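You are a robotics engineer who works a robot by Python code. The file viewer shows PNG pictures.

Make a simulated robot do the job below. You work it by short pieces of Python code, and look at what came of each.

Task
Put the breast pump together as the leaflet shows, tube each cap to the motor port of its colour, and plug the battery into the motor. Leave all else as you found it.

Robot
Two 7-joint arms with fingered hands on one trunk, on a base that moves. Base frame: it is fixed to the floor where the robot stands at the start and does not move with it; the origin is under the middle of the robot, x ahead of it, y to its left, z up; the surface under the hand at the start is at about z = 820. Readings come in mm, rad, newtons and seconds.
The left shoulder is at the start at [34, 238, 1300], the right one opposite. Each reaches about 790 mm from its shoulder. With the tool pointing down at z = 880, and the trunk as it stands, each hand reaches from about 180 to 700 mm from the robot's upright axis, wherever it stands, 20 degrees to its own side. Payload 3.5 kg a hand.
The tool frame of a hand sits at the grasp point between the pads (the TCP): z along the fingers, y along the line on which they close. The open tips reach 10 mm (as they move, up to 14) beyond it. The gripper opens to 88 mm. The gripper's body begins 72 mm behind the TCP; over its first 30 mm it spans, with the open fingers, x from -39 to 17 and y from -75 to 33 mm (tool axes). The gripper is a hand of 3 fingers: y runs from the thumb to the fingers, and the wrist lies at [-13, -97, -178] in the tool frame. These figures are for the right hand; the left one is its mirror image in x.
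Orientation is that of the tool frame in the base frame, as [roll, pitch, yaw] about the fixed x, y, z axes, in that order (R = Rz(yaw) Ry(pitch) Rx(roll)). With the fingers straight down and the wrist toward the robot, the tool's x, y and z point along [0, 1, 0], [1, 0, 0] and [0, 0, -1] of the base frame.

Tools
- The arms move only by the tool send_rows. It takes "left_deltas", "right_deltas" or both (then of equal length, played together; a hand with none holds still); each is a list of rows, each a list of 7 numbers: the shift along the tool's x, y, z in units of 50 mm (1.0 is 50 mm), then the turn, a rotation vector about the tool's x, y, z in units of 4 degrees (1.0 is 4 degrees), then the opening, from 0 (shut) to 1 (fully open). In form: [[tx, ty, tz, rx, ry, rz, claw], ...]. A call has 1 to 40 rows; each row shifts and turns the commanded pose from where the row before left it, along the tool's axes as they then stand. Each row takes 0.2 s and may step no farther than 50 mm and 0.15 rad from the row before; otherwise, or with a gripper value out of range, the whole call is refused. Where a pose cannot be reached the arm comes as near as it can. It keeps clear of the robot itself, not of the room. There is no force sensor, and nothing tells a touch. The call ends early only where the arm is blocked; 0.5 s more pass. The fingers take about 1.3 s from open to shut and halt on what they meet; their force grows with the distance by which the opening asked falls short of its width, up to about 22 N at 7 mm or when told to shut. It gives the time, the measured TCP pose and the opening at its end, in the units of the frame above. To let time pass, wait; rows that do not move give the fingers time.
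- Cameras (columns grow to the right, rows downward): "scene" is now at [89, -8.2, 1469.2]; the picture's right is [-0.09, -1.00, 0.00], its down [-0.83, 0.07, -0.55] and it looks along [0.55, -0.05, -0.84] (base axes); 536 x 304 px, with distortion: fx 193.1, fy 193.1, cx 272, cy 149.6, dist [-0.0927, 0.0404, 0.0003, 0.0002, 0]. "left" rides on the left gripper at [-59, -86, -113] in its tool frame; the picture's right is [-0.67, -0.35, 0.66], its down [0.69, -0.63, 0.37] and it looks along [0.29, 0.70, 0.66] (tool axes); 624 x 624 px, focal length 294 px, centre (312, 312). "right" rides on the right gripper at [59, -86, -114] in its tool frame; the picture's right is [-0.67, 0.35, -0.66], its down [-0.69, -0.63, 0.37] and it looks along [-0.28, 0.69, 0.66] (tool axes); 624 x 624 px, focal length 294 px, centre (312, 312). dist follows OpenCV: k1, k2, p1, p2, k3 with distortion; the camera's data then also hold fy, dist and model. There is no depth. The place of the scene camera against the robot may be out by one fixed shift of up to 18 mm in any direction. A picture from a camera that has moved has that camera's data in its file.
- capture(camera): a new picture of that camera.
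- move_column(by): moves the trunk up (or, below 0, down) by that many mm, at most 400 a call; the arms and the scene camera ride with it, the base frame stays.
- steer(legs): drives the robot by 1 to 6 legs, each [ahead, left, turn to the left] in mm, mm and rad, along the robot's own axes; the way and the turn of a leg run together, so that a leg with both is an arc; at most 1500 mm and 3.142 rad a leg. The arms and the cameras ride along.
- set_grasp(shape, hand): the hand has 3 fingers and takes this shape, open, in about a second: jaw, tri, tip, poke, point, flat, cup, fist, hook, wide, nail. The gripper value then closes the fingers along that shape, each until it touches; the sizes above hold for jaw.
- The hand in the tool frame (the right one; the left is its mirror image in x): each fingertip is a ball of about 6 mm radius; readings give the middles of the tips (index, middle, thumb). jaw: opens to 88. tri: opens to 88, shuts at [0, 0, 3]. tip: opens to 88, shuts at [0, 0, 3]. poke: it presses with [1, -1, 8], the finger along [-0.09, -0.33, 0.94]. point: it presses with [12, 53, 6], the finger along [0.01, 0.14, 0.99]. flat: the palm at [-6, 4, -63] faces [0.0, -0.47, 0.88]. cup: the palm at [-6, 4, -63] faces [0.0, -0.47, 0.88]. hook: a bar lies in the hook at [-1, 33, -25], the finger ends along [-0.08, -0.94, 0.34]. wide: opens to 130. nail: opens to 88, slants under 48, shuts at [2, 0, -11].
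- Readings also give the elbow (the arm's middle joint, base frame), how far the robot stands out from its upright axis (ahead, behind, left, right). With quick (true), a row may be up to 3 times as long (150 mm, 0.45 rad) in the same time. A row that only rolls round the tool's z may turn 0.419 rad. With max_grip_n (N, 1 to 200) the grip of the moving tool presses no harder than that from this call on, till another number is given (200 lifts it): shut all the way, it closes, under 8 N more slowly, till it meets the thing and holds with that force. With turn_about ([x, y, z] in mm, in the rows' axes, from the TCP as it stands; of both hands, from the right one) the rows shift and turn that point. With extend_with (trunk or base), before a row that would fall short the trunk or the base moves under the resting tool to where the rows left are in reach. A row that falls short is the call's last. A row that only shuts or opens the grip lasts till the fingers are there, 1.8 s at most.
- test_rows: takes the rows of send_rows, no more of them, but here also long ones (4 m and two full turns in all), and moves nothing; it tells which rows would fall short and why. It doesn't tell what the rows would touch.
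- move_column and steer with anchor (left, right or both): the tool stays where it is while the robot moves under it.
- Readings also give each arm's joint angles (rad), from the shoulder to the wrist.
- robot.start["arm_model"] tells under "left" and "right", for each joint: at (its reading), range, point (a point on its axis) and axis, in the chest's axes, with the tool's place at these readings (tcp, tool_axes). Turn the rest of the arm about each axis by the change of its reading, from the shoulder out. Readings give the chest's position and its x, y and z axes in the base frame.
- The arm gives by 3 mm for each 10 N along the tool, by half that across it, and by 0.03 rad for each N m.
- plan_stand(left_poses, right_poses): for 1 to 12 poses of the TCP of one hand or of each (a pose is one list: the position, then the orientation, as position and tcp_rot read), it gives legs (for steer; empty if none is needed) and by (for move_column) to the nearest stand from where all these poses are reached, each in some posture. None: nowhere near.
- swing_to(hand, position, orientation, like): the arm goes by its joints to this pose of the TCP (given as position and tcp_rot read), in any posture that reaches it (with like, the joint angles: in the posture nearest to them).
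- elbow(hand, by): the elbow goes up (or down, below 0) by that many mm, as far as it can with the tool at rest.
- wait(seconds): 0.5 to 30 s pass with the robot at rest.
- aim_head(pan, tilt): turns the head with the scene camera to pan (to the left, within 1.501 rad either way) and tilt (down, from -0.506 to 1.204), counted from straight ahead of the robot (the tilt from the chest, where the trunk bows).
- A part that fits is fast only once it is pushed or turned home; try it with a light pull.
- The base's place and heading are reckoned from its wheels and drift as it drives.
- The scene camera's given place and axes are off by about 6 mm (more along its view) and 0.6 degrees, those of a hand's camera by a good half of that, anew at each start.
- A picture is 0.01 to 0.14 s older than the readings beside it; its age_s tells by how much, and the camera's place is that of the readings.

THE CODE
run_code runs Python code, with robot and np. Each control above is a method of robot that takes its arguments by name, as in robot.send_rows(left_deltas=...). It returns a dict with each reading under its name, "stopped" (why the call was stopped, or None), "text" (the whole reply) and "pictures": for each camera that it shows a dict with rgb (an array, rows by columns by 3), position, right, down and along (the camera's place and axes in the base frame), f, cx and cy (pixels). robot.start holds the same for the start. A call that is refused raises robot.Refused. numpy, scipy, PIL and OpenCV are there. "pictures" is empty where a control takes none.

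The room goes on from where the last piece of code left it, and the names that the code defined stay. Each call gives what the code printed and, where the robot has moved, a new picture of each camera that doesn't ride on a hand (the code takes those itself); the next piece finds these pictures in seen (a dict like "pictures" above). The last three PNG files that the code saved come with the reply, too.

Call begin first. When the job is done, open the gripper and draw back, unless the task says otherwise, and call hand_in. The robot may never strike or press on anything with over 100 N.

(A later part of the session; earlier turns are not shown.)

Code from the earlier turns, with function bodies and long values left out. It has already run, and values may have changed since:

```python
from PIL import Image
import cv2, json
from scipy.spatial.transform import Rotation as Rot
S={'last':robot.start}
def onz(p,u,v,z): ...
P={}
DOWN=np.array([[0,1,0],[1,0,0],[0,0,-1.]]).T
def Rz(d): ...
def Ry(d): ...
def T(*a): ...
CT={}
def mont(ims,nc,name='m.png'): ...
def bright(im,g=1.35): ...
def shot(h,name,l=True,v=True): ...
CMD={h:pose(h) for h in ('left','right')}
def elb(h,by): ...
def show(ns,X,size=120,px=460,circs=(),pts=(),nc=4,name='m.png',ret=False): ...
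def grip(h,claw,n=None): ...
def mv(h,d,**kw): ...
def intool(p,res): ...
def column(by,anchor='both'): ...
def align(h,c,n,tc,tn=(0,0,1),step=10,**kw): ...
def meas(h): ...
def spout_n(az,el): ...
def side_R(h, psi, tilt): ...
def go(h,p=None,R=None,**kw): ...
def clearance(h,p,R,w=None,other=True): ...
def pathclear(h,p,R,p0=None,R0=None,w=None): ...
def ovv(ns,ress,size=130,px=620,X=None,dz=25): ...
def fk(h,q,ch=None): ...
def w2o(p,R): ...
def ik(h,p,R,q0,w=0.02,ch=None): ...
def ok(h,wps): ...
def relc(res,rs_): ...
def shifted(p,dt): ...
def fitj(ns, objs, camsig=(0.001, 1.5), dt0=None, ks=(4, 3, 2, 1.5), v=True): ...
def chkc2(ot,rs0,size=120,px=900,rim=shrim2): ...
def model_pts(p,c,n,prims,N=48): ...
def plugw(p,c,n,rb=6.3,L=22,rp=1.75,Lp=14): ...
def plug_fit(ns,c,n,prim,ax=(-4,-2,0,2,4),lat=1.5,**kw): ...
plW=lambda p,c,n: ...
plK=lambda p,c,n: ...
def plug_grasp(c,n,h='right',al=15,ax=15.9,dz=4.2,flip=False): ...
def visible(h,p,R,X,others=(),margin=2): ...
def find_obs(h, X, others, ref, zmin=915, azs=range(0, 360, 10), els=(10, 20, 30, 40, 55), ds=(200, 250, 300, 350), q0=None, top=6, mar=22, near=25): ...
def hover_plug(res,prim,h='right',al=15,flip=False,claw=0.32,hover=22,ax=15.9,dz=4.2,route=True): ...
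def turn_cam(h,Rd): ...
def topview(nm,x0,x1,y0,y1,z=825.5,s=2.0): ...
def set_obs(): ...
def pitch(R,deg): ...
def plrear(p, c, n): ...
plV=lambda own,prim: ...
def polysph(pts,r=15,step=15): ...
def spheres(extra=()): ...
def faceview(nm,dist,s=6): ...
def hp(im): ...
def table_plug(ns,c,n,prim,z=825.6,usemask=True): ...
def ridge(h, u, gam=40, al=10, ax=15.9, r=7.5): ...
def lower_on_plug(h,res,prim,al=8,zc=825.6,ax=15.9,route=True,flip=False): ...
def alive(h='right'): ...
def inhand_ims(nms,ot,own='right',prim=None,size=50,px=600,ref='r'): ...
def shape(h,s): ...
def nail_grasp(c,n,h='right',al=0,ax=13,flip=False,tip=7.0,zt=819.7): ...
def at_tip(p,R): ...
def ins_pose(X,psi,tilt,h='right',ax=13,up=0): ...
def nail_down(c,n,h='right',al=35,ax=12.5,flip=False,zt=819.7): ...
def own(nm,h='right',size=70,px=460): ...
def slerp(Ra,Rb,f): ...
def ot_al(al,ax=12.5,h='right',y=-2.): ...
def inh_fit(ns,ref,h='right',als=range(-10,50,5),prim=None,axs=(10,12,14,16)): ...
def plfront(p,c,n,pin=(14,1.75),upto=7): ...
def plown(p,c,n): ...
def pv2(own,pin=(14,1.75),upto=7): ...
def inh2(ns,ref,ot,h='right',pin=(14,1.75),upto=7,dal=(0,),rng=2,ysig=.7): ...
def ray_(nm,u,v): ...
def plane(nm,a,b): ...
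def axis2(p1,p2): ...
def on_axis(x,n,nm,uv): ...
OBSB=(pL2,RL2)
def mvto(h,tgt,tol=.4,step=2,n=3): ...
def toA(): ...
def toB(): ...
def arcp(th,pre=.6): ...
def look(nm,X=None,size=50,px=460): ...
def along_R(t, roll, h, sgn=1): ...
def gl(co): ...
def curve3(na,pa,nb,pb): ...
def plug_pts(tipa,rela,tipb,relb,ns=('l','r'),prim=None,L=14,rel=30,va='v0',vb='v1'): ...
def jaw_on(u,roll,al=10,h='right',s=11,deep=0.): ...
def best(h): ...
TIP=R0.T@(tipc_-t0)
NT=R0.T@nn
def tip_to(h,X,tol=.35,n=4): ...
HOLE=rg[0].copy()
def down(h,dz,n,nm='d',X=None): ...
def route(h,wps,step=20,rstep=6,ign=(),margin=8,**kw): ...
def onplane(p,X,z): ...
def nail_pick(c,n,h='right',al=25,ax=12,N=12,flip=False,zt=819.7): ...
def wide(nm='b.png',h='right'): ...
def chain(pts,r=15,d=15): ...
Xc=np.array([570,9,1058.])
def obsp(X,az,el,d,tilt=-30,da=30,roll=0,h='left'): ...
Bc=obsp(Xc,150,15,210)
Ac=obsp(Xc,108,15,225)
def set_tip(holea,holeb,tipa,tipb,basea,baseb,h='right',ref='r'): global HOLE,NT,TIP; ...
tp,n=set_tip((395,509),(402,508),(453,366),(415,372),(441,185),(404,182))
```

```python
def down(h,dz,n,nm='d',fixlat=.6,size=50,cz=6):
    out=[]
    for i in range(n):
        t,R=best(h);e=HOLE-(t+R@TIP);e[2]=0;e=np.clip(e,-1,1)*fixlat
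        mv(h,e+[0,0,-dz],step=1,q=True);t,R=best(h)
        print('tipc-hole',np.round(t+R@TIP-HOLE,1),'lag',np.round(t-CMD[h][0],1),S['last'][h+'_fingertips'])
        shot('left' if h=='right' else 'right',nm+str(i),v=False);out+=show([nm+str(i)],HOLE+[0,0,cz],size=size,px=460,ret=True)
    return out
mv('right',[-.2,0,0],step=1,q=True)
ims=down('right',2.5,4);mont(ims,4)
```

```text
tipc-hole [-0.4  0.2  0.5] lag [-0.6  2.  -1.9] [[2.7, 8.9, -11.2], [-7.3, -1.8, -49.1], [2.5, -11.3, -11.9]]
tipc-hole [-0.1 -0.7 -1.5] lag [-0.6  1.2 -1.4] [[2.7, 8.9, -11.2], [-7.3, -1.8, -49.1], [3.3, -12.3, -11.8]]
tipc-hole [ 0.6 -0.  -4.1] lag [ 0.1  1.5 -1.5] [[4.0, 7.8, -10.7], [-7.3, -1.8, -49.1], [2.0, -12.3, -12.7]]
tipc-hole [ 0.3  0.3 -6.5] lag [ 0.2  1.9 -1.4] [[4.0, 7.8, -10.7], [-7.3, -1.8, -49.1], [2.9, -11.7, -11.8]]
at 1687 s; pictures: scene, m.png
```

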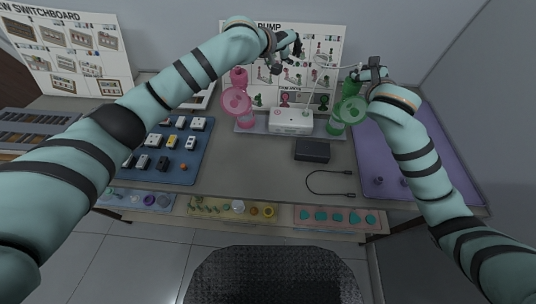

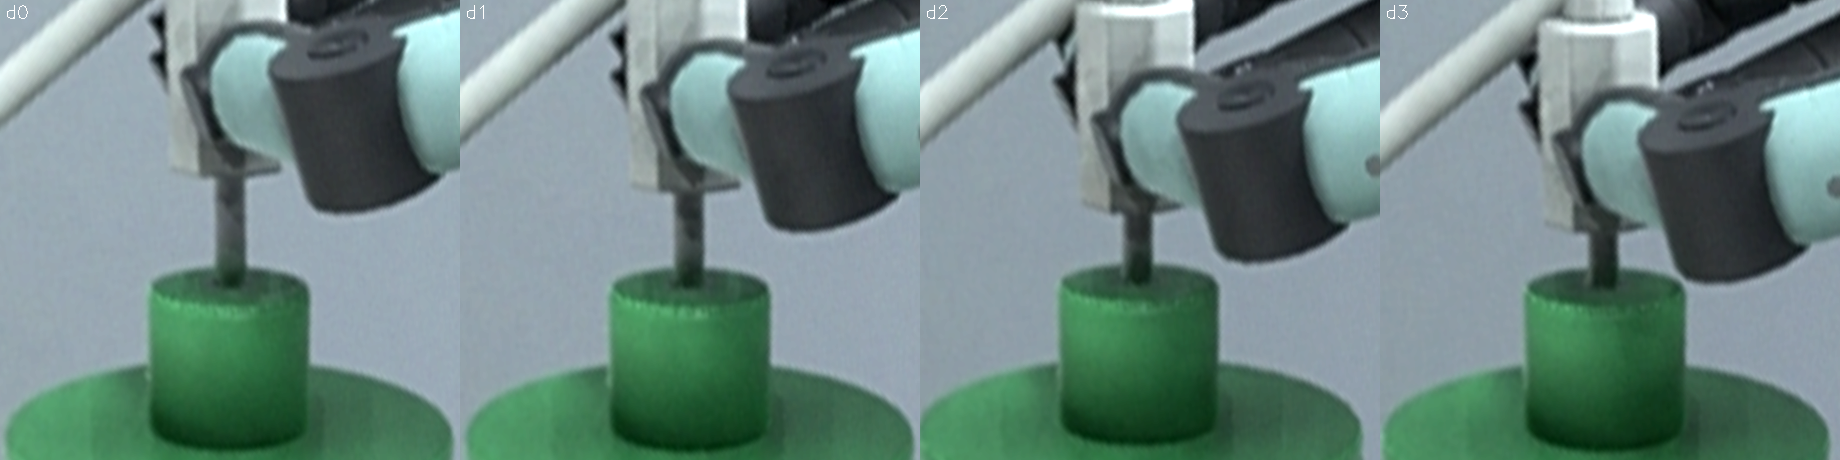

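```python
grip('right',0,22)
ims=down('right',1.8,4);mont(ims,4)
```

```text
grip right 8.0 [[2.5, 7.9, -11.2], [-7.3, -1.8, -49.1], [2.2, -12.3, -12.7]] None
tipc-hole [ 0.2  0.1 -7.6] lag [ 0.1  1.6 -0.7] [[4.4, 7.8, -11.1], [-7.3, -1.8, -49.1], [2.7, -10.6, -12.1]]
tipc-hole [-1.1  0.6 -7.6] lag [-1.2  2.2  1.1] [[2.2, 7.8, -11.0], [-7.3, -1.8, -49.1], [2.7, -10.6, -12.1]]
tipc-hole [-0.1 -0.1 -8.4] lag [-0.7  1.8  2.1] [[2.2, 7.8, -11.0], [-7.3, -1.8, -49.1], [2.7, -10.6, -12.1]]
tipc-hole [ -0.2  -0.1 -10.2] lag [-1.   1.8  2.1] [[2.2, 7.8, -11.0], [-7.3, -1.8, -49.1], [3.9, -10.2, -12.1]]
at 1691 s; pictures: scene, m.png
```

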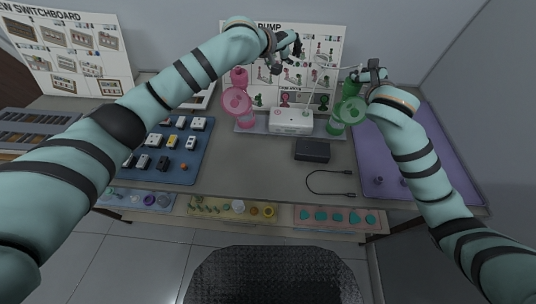

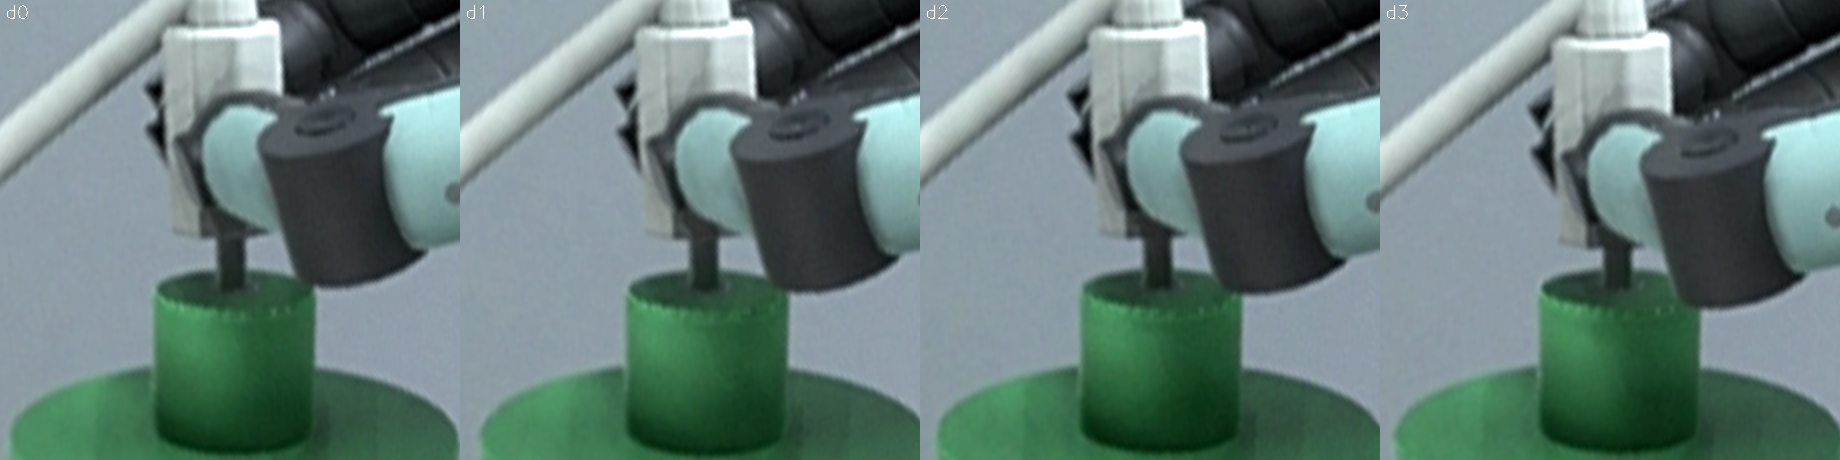

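```python
ims=down('right',1.5,4);mont(ims,4)
```

```text
tipc-hole [  0.2  -0.1 -11.2] lag [-0.7  1.7  2.6] [[2.2, 7.8, -11.0], [-7.3, -1.8, -49.1], [3.9, -10.2, -12.1]]
tipc-hole [ -0.1  -0.1 -13.4] lag [-0.8  1.7  1.9] [[2.2, 7.8, -11.0], [-7.3, -1.8, -49.1], [2.8, -10.9, -12.2]]
tipc-hole [  0.1  -0.1 -15.2] lag [-0.7  1.6  1.7] [[2.2, 7.8, -11.0], [-7.3, -1.8, -49.1], [2.8, -10.9, -12.2]]
tipc-hole [ -0.    0.3 -15.5] lag [-0.8  1.9  2.8] [[2.2, 7.8, -11.0], [-7.3, -1.8, -49.1], [2.8, -10.9, -12.2]]
at 1695 s; pictures: scene, m.png
```

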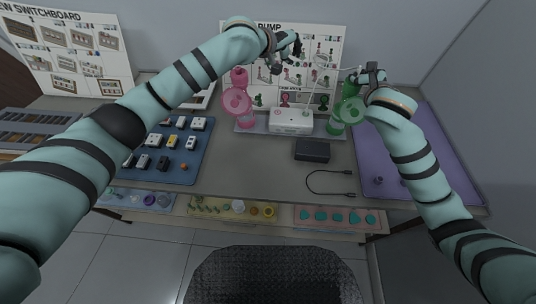

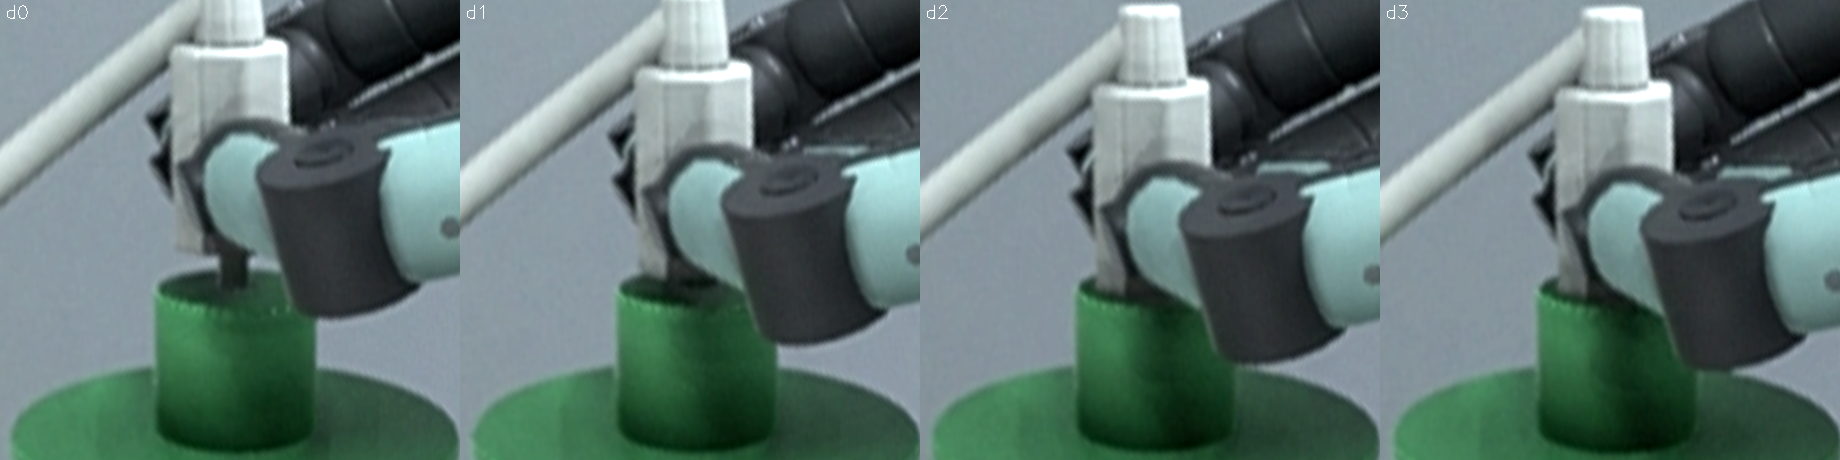

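```python
ims=down('right',1.2,1)
mv('right',[-.6,0,5],step=1,q=True);t,R=best('right');print(t-CMD['right'][0],t+R@TIP-HOLE)
grip('right',.42,10);shot('left','o',v=False);ims+=show(['o'],HOLE+[0,0,6],size=50,px=460,ret=True)
R=CMD['right'][1];mv('right',-R[:,2]*45+[0,0,5],step=8);shot('left','o',v=False);ims+=show(['o'],HOLE+[0,0,6],size=50,px=460,ret=True)
shot('right','r',v=False);ims+=show(['r'],HOLE+[0,0,6],size=50,px=460,ret=True)
mont(ims,4)
```

```text
tipc-hole [  0.3  -0.1 -15.9] lag [-0.6  1.7  3.6] [[2.2, 7.8, -11.0], [-7.3, -1.8, -49.1], [2.8, -11.2, -13.5]]
[-1.64  1.84 -0.29] [ -1.41   0.09 -14.79]
grip right 37.2 [[1.6, 24.0, -10.9], [-6.6, -2.7, -39.2], [0.6, -24.4, -12.5]] None
right [ 541.7   -9.2 1074.9] err [-0.9  0.8 -2.5] [-0.1  0.2 -0. ] w 37.2 elb [167.3, -155.7, 963.1] t 1700.7
at 1701 s; pictures: scene, m.png
```

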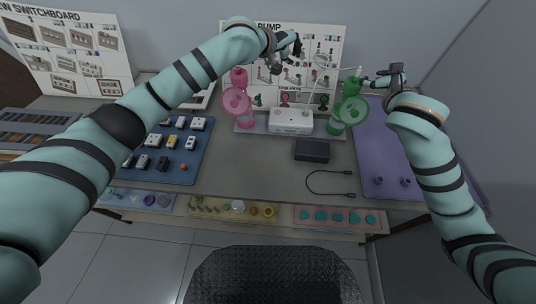

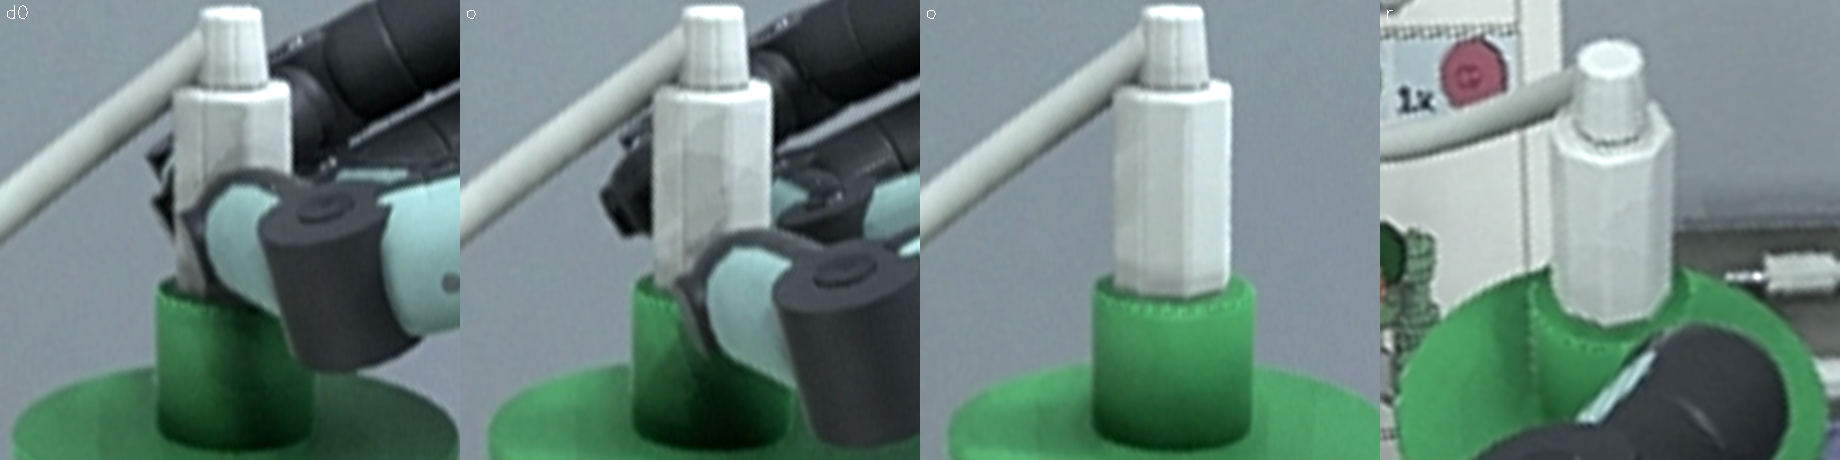

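```python
route('left',[obsp(Xc,130,15,260),(np.array([470,250,1070.]),Bc[1]),(np.array([440,340,1000.]),OBSB[1])],step=25)
wps=[(np.array([520,-70,1100.]),side_R('right',25,25)),(np.array([540,-150,1040.]),side_R('right',35,55)),(np.array([620,-150,940.]),side_R('right',70,75))]
a=CMD['right'];q=np.array(S['last']['right_joint angles'])
for w in wps:
    q,e=ik('right',*w,q);print(pathclear('right',*w,*a),round(e,2),np.round(q,1),np.round(fk('right',q)[2][3]));a=w
print(ok('right',wps))
```

```text
3 rows: every row is in reach
left [439.2 340.1 998.8] [0.515, 0.471, -0.745, 2.391, 0.36, -2.101, 1.674] [188.0, 573.8, 955.5] 13.9
{'g': 29, 'p': 279, 'motor': 207, 'blue': 481, 'batt': 217, 'tg': 41, 'table': 239, 'wall': 280, 'leaf': 99, 'back': 277, 'other': 216} 0.0 [ 0.4  0.6 -0.   2.3  0.6 -1.7  2.5] [ 156. -180.  974.]
{'g': 69, 'p': 342, 'motor': 256, 'blue': 540, 'batt': 249, 'tg': 84, 'table': 204, 'wall': 207, 'leaf': 99, 'back': 268, 'other': 264} 0.0 [ 0.4  0.9  0.   2.   1.  -1.8  2.1] [ 168. -228. 1028.]
{'g': 64, 'p': 368, 'motor': 231, 'blue': 559, 'batt': 227, 'tg': 94, 'table': 107, 'wall': 196, 'leaf': 99, 'back': 173, 'other': 354} 0.0 [ 0.7  0.8 -0.2  1.3  1.1 -1.4  1. ] [ 231. -193. 1043.]
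5 rows: every row is in reach
True
at 1705 s; pictures: scene
```

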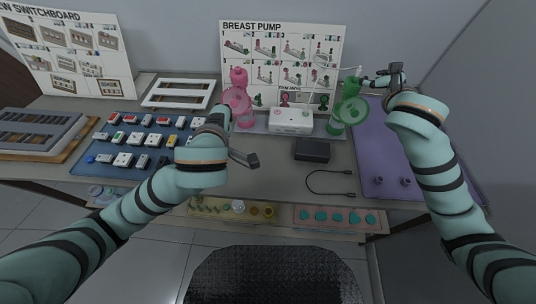

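```python
route('right',wps,step=20)
r=shot('right','r');mont([bright(r['rgb'],1.3),cv2.resize(topview('r',690,850,-200,20,s=3),(858,624))[:, :624]*0],1,'a.png')
Image.fromarray(np.hstack([bright(r['rgb'],1.3),cv2.resize(topview('r',690,850,-200,20,s=3),(858,624))])).save('a.png')
```

```text
5 rows: every row is in reach
right [ 618.4 -149.5  938.3] [0.691, 0.843, -0.239, 1.37, 1.147, -1.365, 1.051] [229.2, -206.5, 1054.1] 37.2
loc: few 1
at 1713 s; pictures: scene, a.png
```

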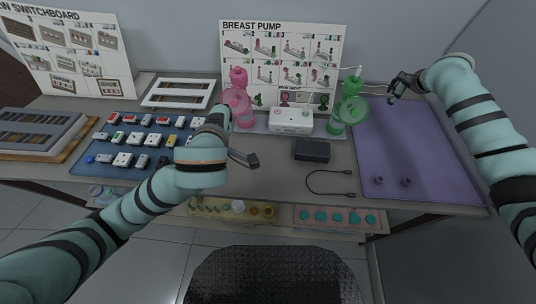

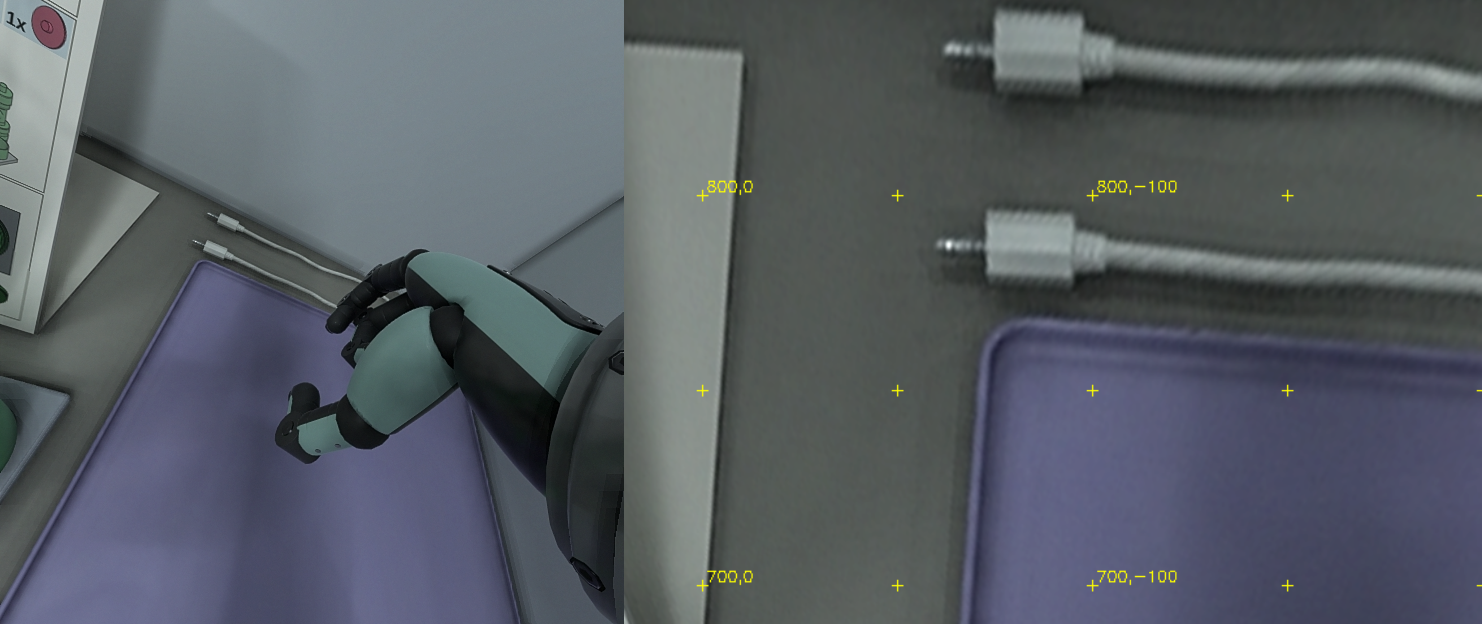

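```python
shape('right','jaw');grip('right',.3,8)
column(-120)
Rp=DOWN@Ry(10)
print(ok('right',[(np.array([740,-90,900.]),Rp),(np.array([786,-85,828.]),Rp)]))
print(S['last']['left_elbow'],S['last']['right_elbow'],S['last']['stands out'])
```

```text
jaw 76.1 [[3.6, 48.1, 1.7], [-8.8, 43.1, 2.7], [1.8, -48.9, 2.0]] None
grip right 26.2 [[5.1, 19.1, 2.8], [-8.4, 18.9, 2.5], [-0.2, -20.1, 1.2]] None
None [14.8, 226.6, 1143.9] [-222.0, 233.0] [0.9893, 0.0087, -0.1458]
left [-0.55  0.18 -0.4 ]
right [-0.25  2.42 -0.5 ]
2 rows: right hand would fall short: row 2 (row 2: the arm is stretched; short by 78.0 mm and 0.0 rad; the last pose is in reach with the trunk moved by -200.0 mm; with extend_with the robot looks for a place from which the rows are in reach)
False
[216.7, 521.9, 887.6] [242.7, -225.9, 1018.8] [664.0, 233.0, 366.0, 529.0]
at 1717 s; pictures: scene
```

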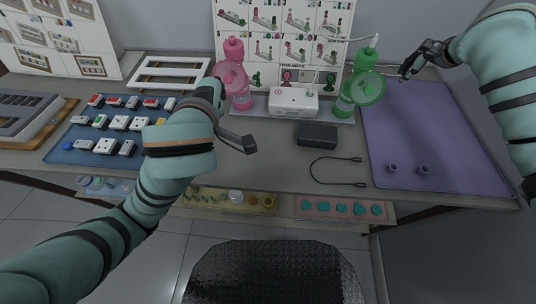

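```python
def po_(p,R):
    a,b=w2o(p,R);return [float(x) for x in a]+[float(x) for x in Rot.from_matrix(b).as_euler('xyz')]
print(robot.plan_stand(right_poses=[po_([786,-85,826.],Rp),po_([700,-100,826.],Rp)])['text'].split('\n')[:3])
print(S['last']['left_joint angles'])
route('left',[(np.array([470,450,1060.]),CMD['left'][1]),(np.array([500,520,1150.]),CMD['left'][1])],step=25)
```

```text
['legs: [[0.0, -75.0, 0.0], [0.0, 0.0, 0.524]]', 'by: -200.0']
[0.599, 0.29, -0.592, 2.506, 0.506, -2.384, 1.578]
2 rows: left hand would fall short: row 1, 2 (row 1: the arm would meet the robot's body; short by 106.0 mm and 0.0 rad; another posture of the arm reaches the last pose; with extend_with the robot looks for a place from which the rows are in reach)
Traceback (most recent call last):
  File "code293", line 5, in <module>
    route('left',[(np.array([470,450,1060.]),CMD['left'][1]),(np.array([500,520,1150.]),CMD['left'][1])],step=25)
    ~~~~~^^^^^^^^^^^^^^^^^^^^^^^^^^^^^^^^^^^^^^^^^^^^^^^^^^^^^^^^^^^^^^^^^^^^^^^^^^^^^^^^^^^^^^^^^^^^^^^^^^^^^^^^
  File "code277", line 7, in route
    if not ok(h,wps): raise RuntimeError('reach')
                      ^^^^^^^^^^^^^^^^^^^^^^^^^^^
RuntimeError: reach
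at 1717 s; pictures: scene
```

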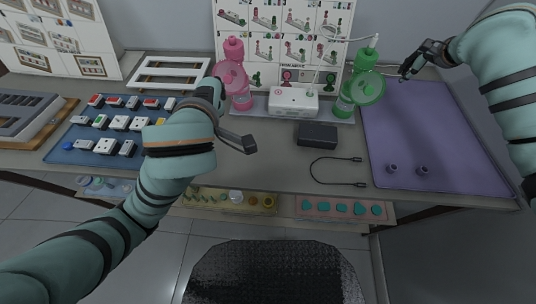

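```python
RLp=Rz(-5)@Ry(-45)@DOWN
route('left',[(np.array([470,440,1000.]),slerp(CMD['left'][1],RLp,.4)),(np.array([560,520,1010.]),RLp),(np.array([650,560,1020.]),RLp)],step=25)
elb('left',80)
def col(by,anchor='both'):
    column(by,anchor);r=S['last'];print('elbows',r['left_elbow'],r['right_elbow'],r['left_joint angles'],r['right_joint angles'])
col(-60)
```

```text
3 rows: left hand would fall short: row 1, 2 (row 1: joint 4 at its end (1 is at the shoulder); short by 88.0 mm and 0.105 rad; another posture of the arm reaches the last pose; with extend_with the robot looks for a place from which the rows are in reach)
Traceback (most recent call last):
  File "code294", line 2, in <module>
    route('left',[(np.array([470,440,1000.]),slerp(CMD['left'][1],RLp,.4)),(np.array([560,520,1010.]),RLp),(np.array([650,560,1020.]),RLp)],step=25)
    ~~~~~^^^^^^^^^^^^^^^^^^^^^^^^^^^^^^^^^^^^^^^^^^^^^^^^^^^^^^^^^^^^^^^^^^^^^^^^^^^^^^^^^^^^^^^^^^^^^^^^^^^^^^^^^^^^^^^^^^^^^^^^^^^^^^^^^^^^^^^^^^^
  File "code277", line 7, in route
    if not ok(h,wps): raise RuntimeError('reach')
                      ^^^^^^^^^^^^^^^^^^^^^^^^^^^
RuntimeError: reach
at 1717 s; pictures: scene
```

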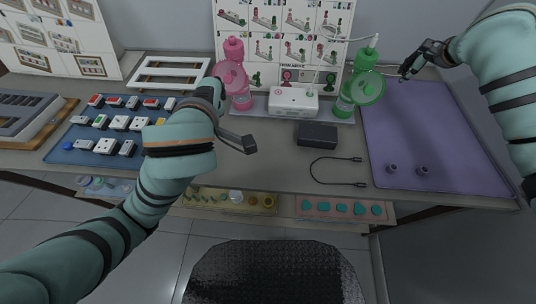

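```python
def col(by,anchor='both'):
    column(by,anchor);r=S['last'];print('elbows',r['left_elbow'],r['right_elbow'],r['left_joint angles'],r['right_joint angles'])
col(65)
route('left',[(np.array([480,440,975.]),slerp(CMD['left'][1],RLp,.3)),(np.array([570,500,990.]),RLp),(np.array([660,560,1020.]),RLp)],step=25)
elb('left',80)
col(-100)
```

```text
None [-4.1, 226.9, 1211.6] [-287.0, 168.0] [0.9969, 0.0087, -0.0785]
left [ 0.8  -0.41 -0.4 ]
right [ 0.49 -1.8  -1.5 ]
elbows [182.6, 581.4, 969.8] [228.2, -201.5, 1061.3] [0.501, 0.496, -0.777, 2.361, 0.326, -2.049, 1.691] [0.684, 0.824, -0.255, 1.328, 1.122, -1.321, 1.023]
3 rows: every row is in reach
left [ 661.3  558.5 1020.1] [0.752, 1.112, -0.78, 1.571, -0.068, -0.49, 1.634] [199.7, 707.4, 1119.8] 13.9
elbow [223.8, 709.1, 1196.4] None
None [30.2, 228.0, 1106.5] [-187.0, 268.0] [0.9812, 0.0085, -0.1929]
left [ 1.06  0.47 -0.3 ]
right [-1.29  1.71  2.8 ]
elbows [224.6, 730.5, 1163.8] [254.0, -236.7, 996.4] [1.484, 1.534, -1.466, 1.857, 0.038, -0.639, 2.089] [0.805, 1.023, -0.145, 1.593, 1.375, -1.644, 1.257]
at 1727 s; pictures: scene
```

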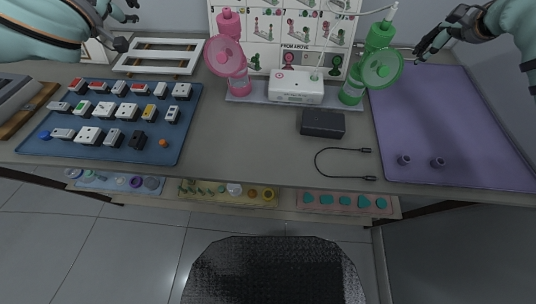

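```python
route('right',[(np.array([700,-110,920.]),Rp)],step=20)
col(-70)
print(ok('right',[(np.array([770,-85,870.]),Rp),(np.array([786,-85,826.]),Rp)]))
```

```text
1 rows: every row is in reach
right [ 699.7 -111.   917.8] [1.108, 0.812, -0.264, 1.084, 1.36, -1.492, 0.637] [324.9, -169.6, 1013.2] 26.5
None [60.8, 229.5, 1030.4] [-117.0, 338.0] [0.9548, 0.0082, -0.297]
left [-0.81 -1.09  1.6 ]
right [-0.51 -0.19 -1.3 ]
elbows [215.8, 737.1, 1118.8] [349.6, -193.3, 957.6] [1.796, 1.723, -1.484, 1.991, 0.412, -0.63, 1.791] [1.236, 0.951, -0.206, 1.281, 1.525, -1.747, 0.85]
2 rows: every row is in reach
True
at 1731 s; pictures: scene
```

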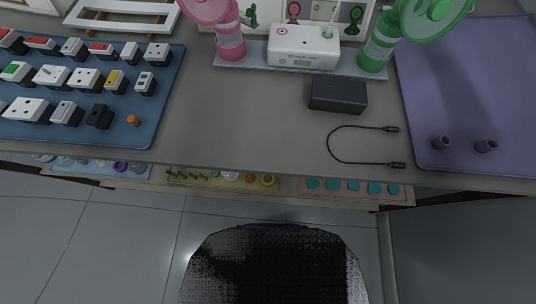

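```python
r=shot('right','t0',l=False)
route('right',[(np.array([765,-100,880.]),Rp)],step=15)
r=shot('right','t1',l=False)
show(['t0','t1'],[790,-85,826],size=130,px=800,nc=2)
```

```text
1 rows: every row is in reach
right [ 765.7 -100.7  879.2] [1.426, 0.78, -0.269, 0.815, 1.344, -1.513, 0.539] [391.6, -132.8, 975.9] 26.5
at 1733 s; pictures: scene, m.png
```

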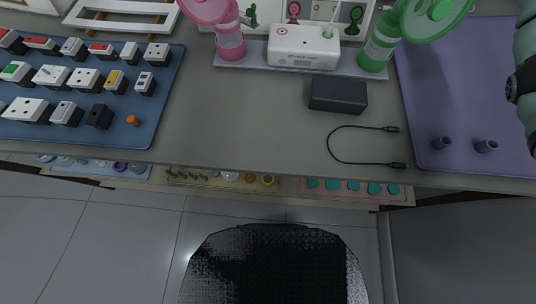

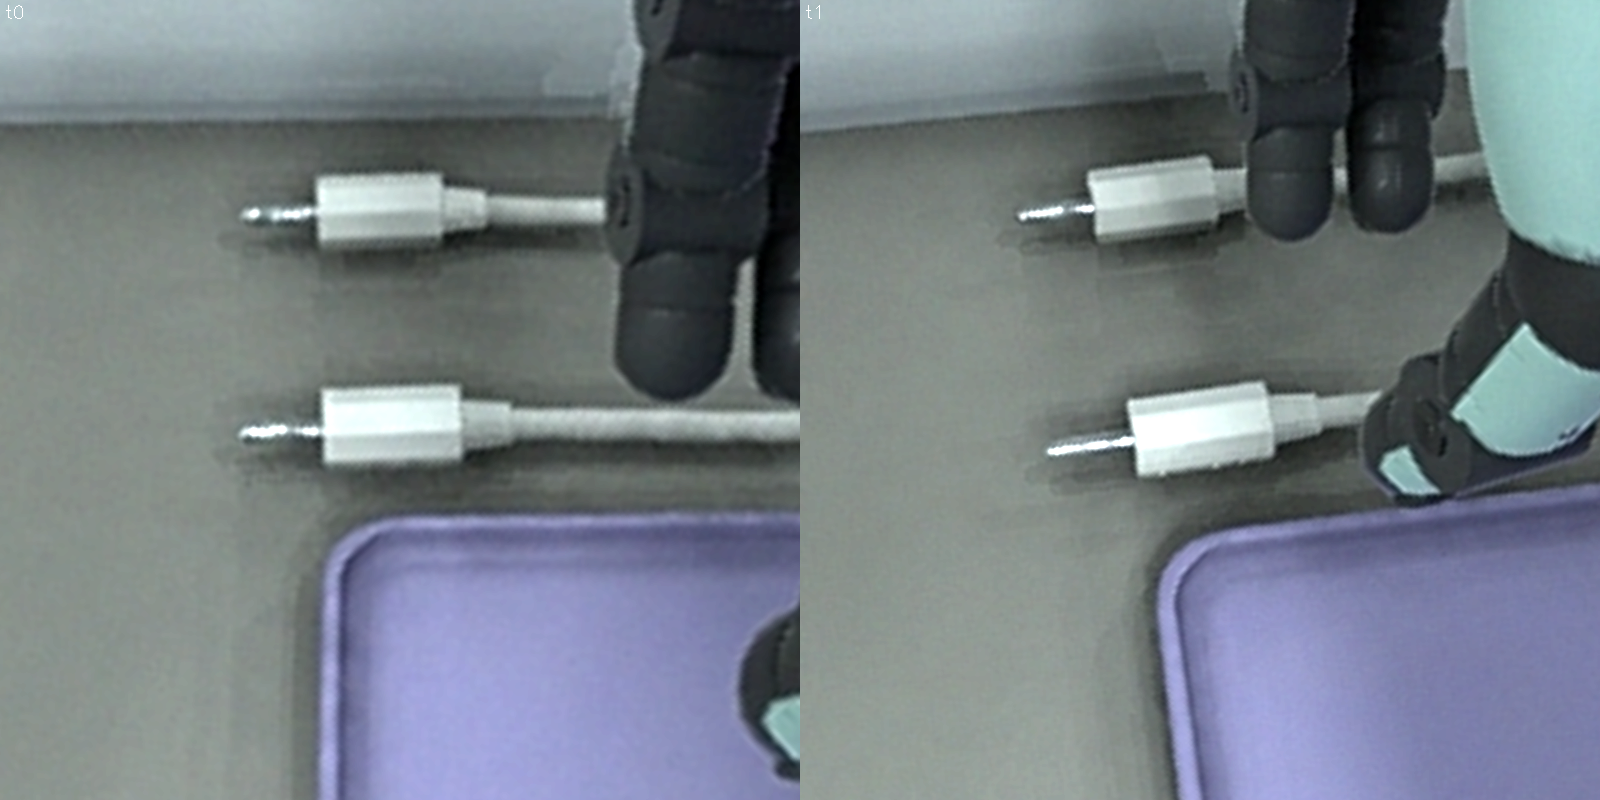

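```python
for nm,a,b in (('tip',(238,433),(246,451)),('front',(323,428),(333,438)),('rel',(512,422),(518,413)),('far tip',(240,216),(217,217)),('rim corner',(345,540),(378,552))):
    print(nm,T('v0',*a,'v1',*b),np.round(onz(P['v0'],*a,825.5),1),np.round(onz(P['v1'],*b,825.5),1))
for z in (825,828,831): print(z,np.round(onz(P['v0'],600,515,z),1),np.round(onz(P['v1'],600,508,z),1))
print('wall',onz(P['v0'],300,120,819.7),onz(P['v1'],200,118,819.7))
a=onz(P['v1'],333,438,825.5);n=onz(P['v1'],518,413,825.5)-a
u=table_plug(['t1'],a,n,plW);cB=onplane(P['t1'],u[0],825.5);print(cB)
```

```text
tip (array([785.64, -58.92, 825.72]), array([0.28, 0.28])) [785.7 -58.6 825.5] [785.8 -59.2 825.5]
front (array([783.56, -72.58, 828.14]), array([0.38, 0.38])) [785.6 -72.3 825.5] [785.3 -73.1 825.5]
rel (array([ 781.88, -102.39,  828.36]), array([0.2, 0.2])) [ 784.1 -102.7  825.5] [ 783.7 -103.3  825.5]
far tip (array([832.52, -60.89, 828.82]), array([0.34, 0.34])) [835.9 -60.5 825.5] [835.7 -61.2 825.5]
rim corner (array([763.58, -75.17, 825.61]), array([0.97, 0.97])) [763.3 -74.3 825.5] [764.  -76.1 825.5]
825 [ 764.8 -113.8  825. ] [ 764.5 -111.3  825. ]
828 [ 762.6 -113.2  828. ] [ 763.  -110.4  828. ]
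831 [ 760.5 -112.6  831. ] [ 761.5 -109.5  831. ]
wall [867.79 -72.62 819.7 ] [867.31 -61.38 819.7 ]
plug [785.8 -73.  825.6] [-0.08 -1.    0.  ] [0.77 0.76 0.69 0.76]
[785.82 -73.   825.5 ]
at 1733 s; pictures: none, as the robot has not moved
```

```python
nB=u[1].copy();nB[2]=0;nB/=np.linalg.norm(nB)
_,Rj=plug_grasp(cB,nB,'right',al=0,flip=True);pj=cB+nB*9.5+Rj[:,1]*1.8;pj[2]=829.8
print(np.round(Rj,2),ok('right',[(pj+[0,0,25],Rj),(pj+[0,0,-3],Rj)]))
grip('right',.23,6)
go('right',pj+[0,0,25],Rj,step=12,rstep=4);mvto('right',pj+[0,0,10],tol=.8,step=5)
r=shot('right','t2',l=False);u=table_plug(['t2'],cB,nB,plW);c2=onplane(P['t2'],u[0],825.5);print(c2,intool(P['t2'],(c2,u[1])))
mont(ovv(['t2'],u,size=80,px=700,dz=10),1)
```

```text
2 rows: every row is in reach
[[ 0.08  1.    0.  ]
 [ 1.   -0.08  0.  ]
 [-0.    0.   -1.  ]] True
grip right 22.7 [[4.7, 16.3, 3.4], [-9.4, 16.1, 2.9], [-0.5, -17.5, 2.3]] None
right [788.6 -83.3 853.6] err [ 1.7 -0.6 -1.2] [0.1 0.4 0.3] w 22.7 elb [407.1, -99.1, 981.5] t 1736.5
at [-0.   0.3 -0.1]
plug [784.5 -73.5 825.6] [-0.03 -1.    0.  ] [0.51 0.52 0.52 0.52]
[784.55 -73.5  825.5 ] (array([ 8.62, -2.85, 14.26]), array([-1.  ,  0.04, -0.01]))
at 1739 s; pictures: scene, m.png
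```

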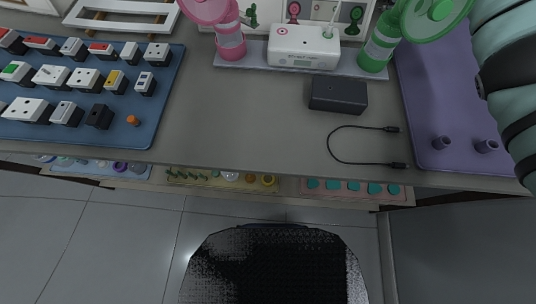

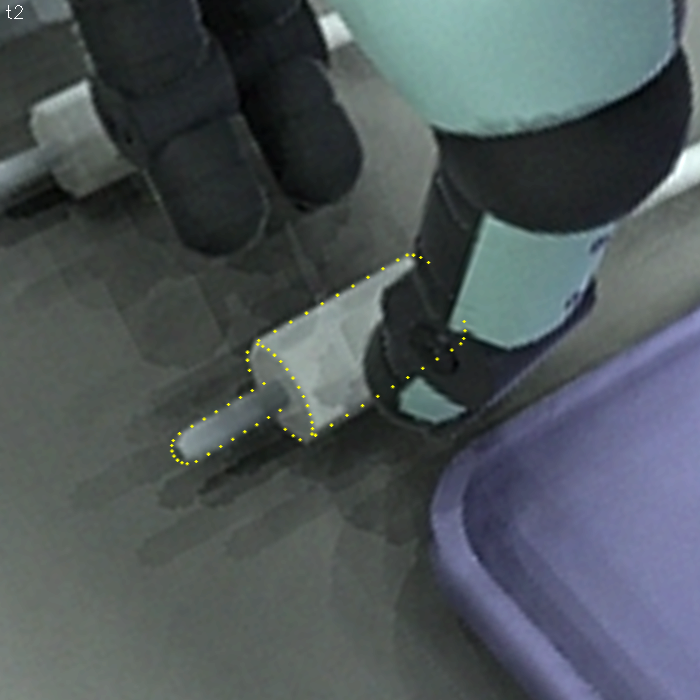

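```python
mv('right',[-1,0,-6],step=2,q=True);lag0=meas('right')[2]-CMD['right'][0][2]
for i in range(6):
    mv('right',[0,0,-1],step=1,q=True);m=meas('right');lag=m[2]-CMD['right'][0][2]-lag0;print(np.round(m,1),'%.1f'%lag)
    if (lag>1.5 and m[2]<833) or m[2]<829.3: break
grip('right',0,6);mv('right',[0,0,6],step=2,q=True);mv('right',[-3,0,14],step=4,q=True);print(S['last']['right_fingertips'],S['last']['right_width'])
r=shot('right','t3',l=False);show(['t3'],CMD['right'][0],size=110,px=700,nc=1)
```

```text
[787.9 -81.7 832.2] -1.6
[786.5 -82.3 833.3] 0.6
[787.2 -82.5 831.4] -0.3
[787.1 -82.4 830.4] -0.3
[786.1 -82.8 830.2] 0.4
[785.2 -83.1 830.1] 1.3
grip right 6.0 [[4.2, 8.6, 4.6], [-9.0, 8.6, 2.8], [0.0, -12.4, 3.1]] None
[[4.2, 8.6, 4.6], [-9.0, 8.6, 2.8], [0.0, -12.4, 3.1]] 6.0
at 1747 s; pictures: scene, m.png
```

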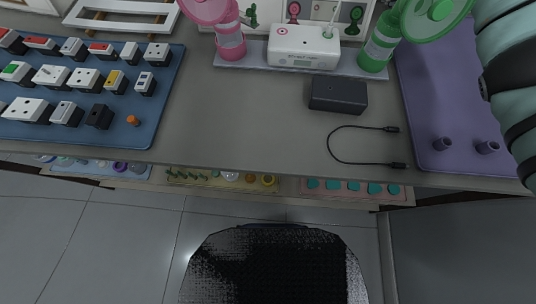

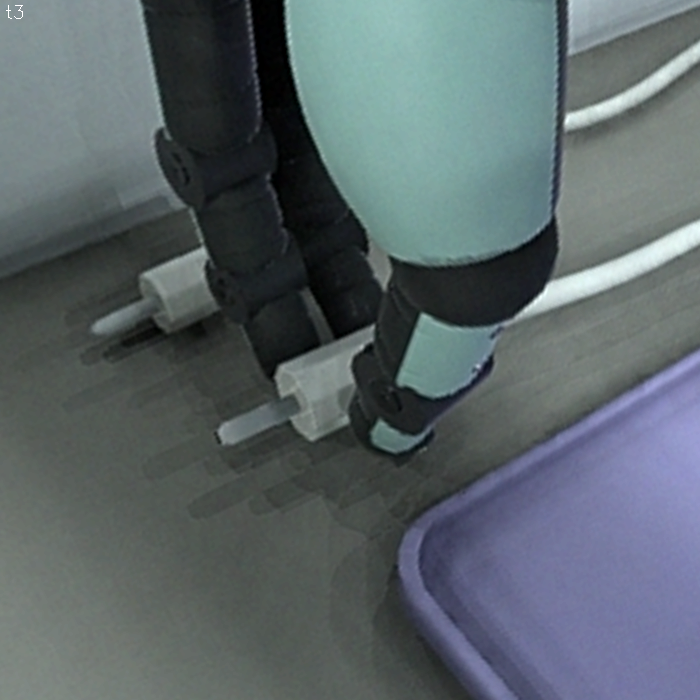

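```python
go('right',[735,-92,850],Rz(8)@Rj,step=6,rstep=2);alive()
go('right',[690,-112,848],Rz(18)@Rj,step=6,rstep=2);alive()
lag0=meas('right')[2]-CMD['right'][0][2]
mv('right',[0,0,836-meas('right')[2]],step=3,q=True)
r=shot('right','t4',l=False);print(meas('right'));mont([bright(r['rgb'],1.3)[:620,:620]]+show(['t4'],CMD['right'][0],size=110,px=620,ret=True),2)
```

```text
right [735.  -92.7 849.3] err [ 0.  -0.7 -0.7] [-0.3  0.5  0.1] w 5.6 elb [371.2, -153.8, 941.5] t 1749.4
right [ 690.4 -112.8  848.1] err [ 0.4 -0.8  0.1] [ 0.1  0.2 -0. ] w 5.6 elb [336.5, -195.6, 925.5] t 1751.5
[ 690.57 -113.4   836.37]
at 1753 s; pictures: scene, m.png
```

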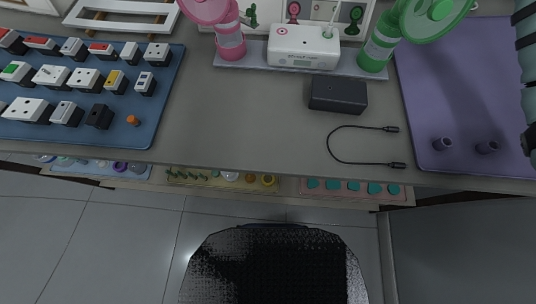

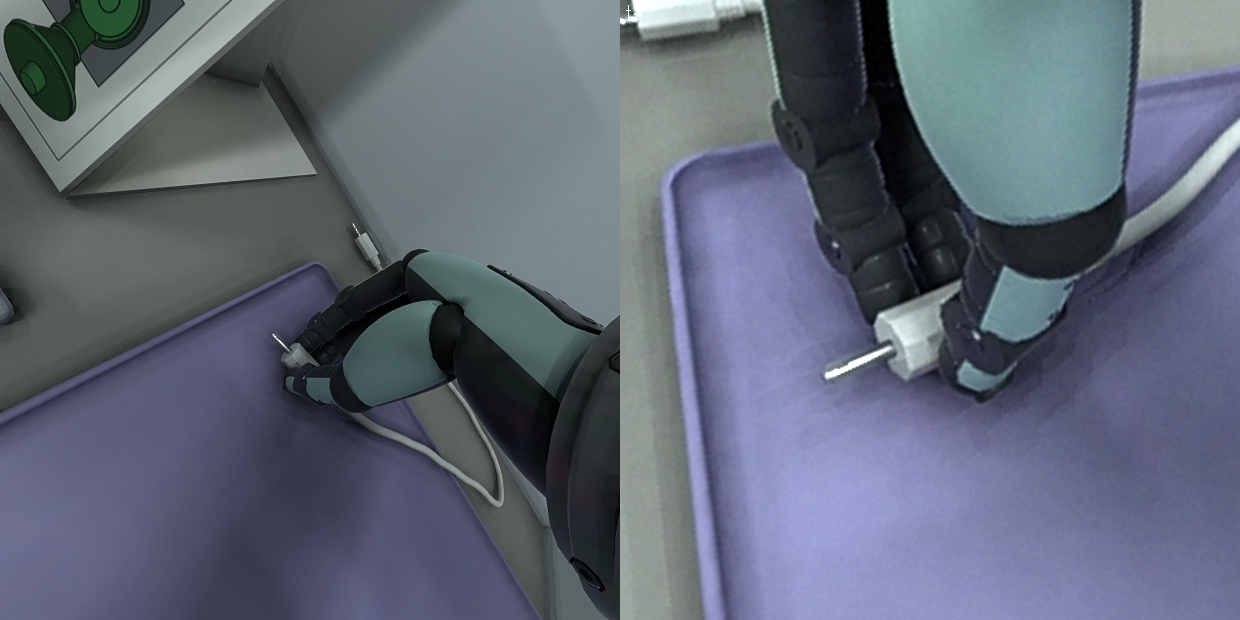

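```python
lag0=meas('right')[2]-CMD['right'][0][2]
for i in range(8):
    mv('right',[0,0,-1],step=1,q=True);m=meas('right');lag=m[2]-CMD['right'][0][2]-lag0;print(np.round(m,1),'%.1f'%lag)
    if (lag>1.6) or m[2]<830.5: break
zt_=m[2]
mv('right',[0,0,1],step=1,q=True);grip('right',.3,8);mv('right',[0,0,35],step=8,q=True)
shape('right','nail');grip('right',.3,12);shot('right','t5',l=False)
mv('right',[-15,-30,10],step=10,q=True);shot('right','t6',l=False)
show(['t5','t6'],[692,-115,828],size=110,px=700,nc=2)
```

```text
[ 690.1 -113.5  835.3] -0.0
[ 690.3 -113.4  834.9] 0.6
[ 691.  -113.7  834.8] 1.4
[ 691.  -113.6  834.6] 2.2
grip right 26.9 [[4.8, 19.4, 2.6], [-9.1, 18.6, 2.8], [-0.3, -20.5, 2.4]] None
nail 77.3 [[-0.2, 47.6, 1.8], [-8.5, -3.1, -35.3], [0.6, -48.5, 2.3]] None
grip right 26.6 [[1.3, 19.1, -10.8], [-7.5, -3.0, -39.2], [1.2, -19.8, -11.9]] None
at 1763 s; pictures: scene, m.png
```

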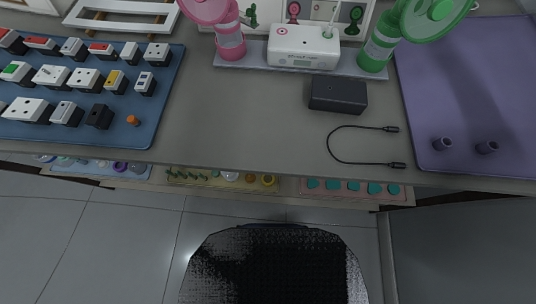

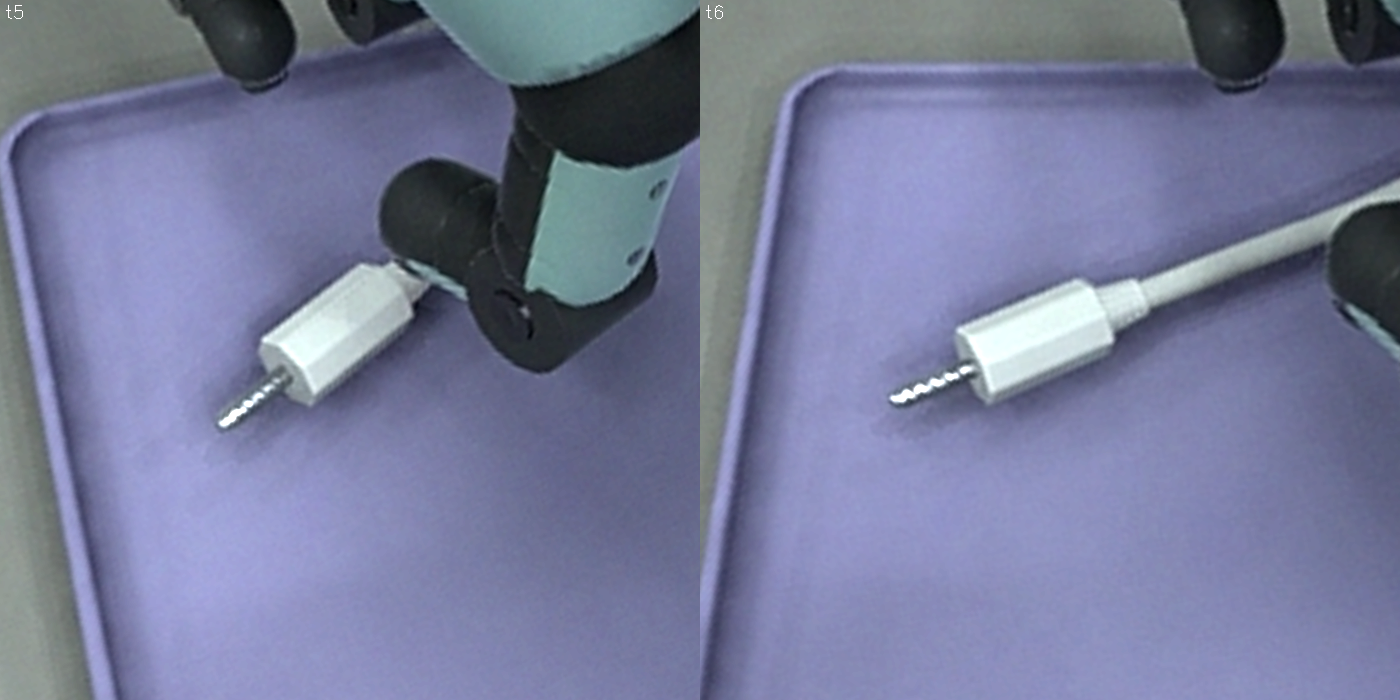

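```python
a=onz(P['v1'],972-700,369,830);n=onz(P['v1'],1145-700,296,830)-a;print(a,n,T('v0',285,375,'v1',272,369))
u=table_plug(['t5','t6'],a,n,plW,z=830);ims=ovv(['t5','t6'],u,size=70,px=460,dz=8)
cB=onplane(P['t6'],u[0],830);nB=u[1]
p,R=nail_grasp(cB,nB,al=20,ax=11,flip=True,zt=824.3)
route('right',[(p+[0,0,18],R)],step=10,ign=('table',))
shot('right','t7',l=False);u=table_plug(['t7'],cB,nB,plW,z=830);ims+=ovv(['t7'],u,size=70,px=460,dz=8);cB=onplane(P['t7'],u[0],830);print(cB)
mont(ims,3)
```

```text
[ 687.81 -102.74  830.  ] [ 12.09 -28.22   0.  ] (array([ 687.31, -102.92,  832.18]), array([0.86, 0.86]))
plug [ 694.3 -104.5  824.5] [ 0.38 -0.92  0.  ] [0.52 0.47 0.51 0.47]
1 rows: every row is in reach
right [ 695.1 -114.7  837.9] [1.197, 0.862, -0.124, 0.916, 1.817, -1.691, 0.201] [353.6, -178.3, 934.7] 26.6
plug [ 693.5 -101.3  823.7] [ 0.38 -0.93  0.  ] [0.61 0.49 0.52 0.48]
[ 689.46 -102.62  830.  ]
at 1765 s; pictures: scene, m.png
```

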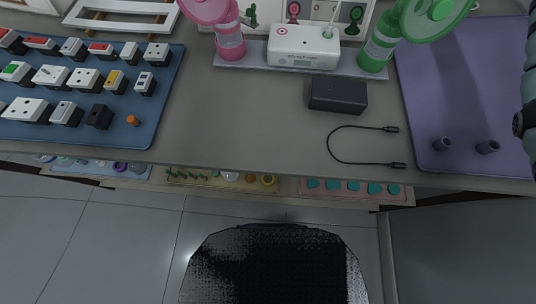

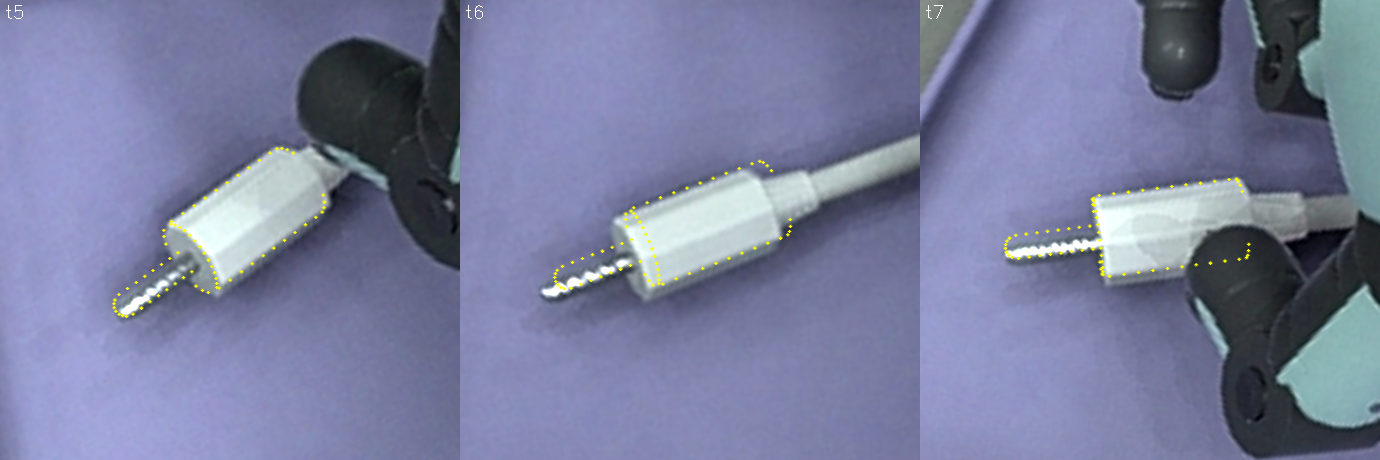

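```python
a=onz(P['v0'],181,241,830);b=onz(P['v0'],382,214,830);print(a,b,np.linalg.norm(a-b));nB=(b-a)/np.linalg.norm(b-a)
nail_pick(a,nB,al=20,ax=10.5,N=14,flip=True,zt=824.3)
shot('right','n0',l=False);mont([own('n0',px=700)],1)
```

```text
[ 688.76 -103.36  830.  ] [ 700.31 -130.77  830.  ] 29.747098631050246
[0.  0.  0.2] lag 0.3
[-1.2  0.5 -0.6] lag 0.5
[-0.8  0.2 -1. ] lag 1.1
[ 0.2  0.2 -0.7] lag 2.4
grip right 9.2 [[5.2, 7.2, -11.0], [-7.9, -3.5, -42.6], [1.8, -12.0, -13.2]] None
[[3.0, 7.8, -10.0], [-7.0, -2.5, -49.0], [2.5, -13.7, -11.6]] 7.4
at 1774 s; pictures: scene, m.png
```

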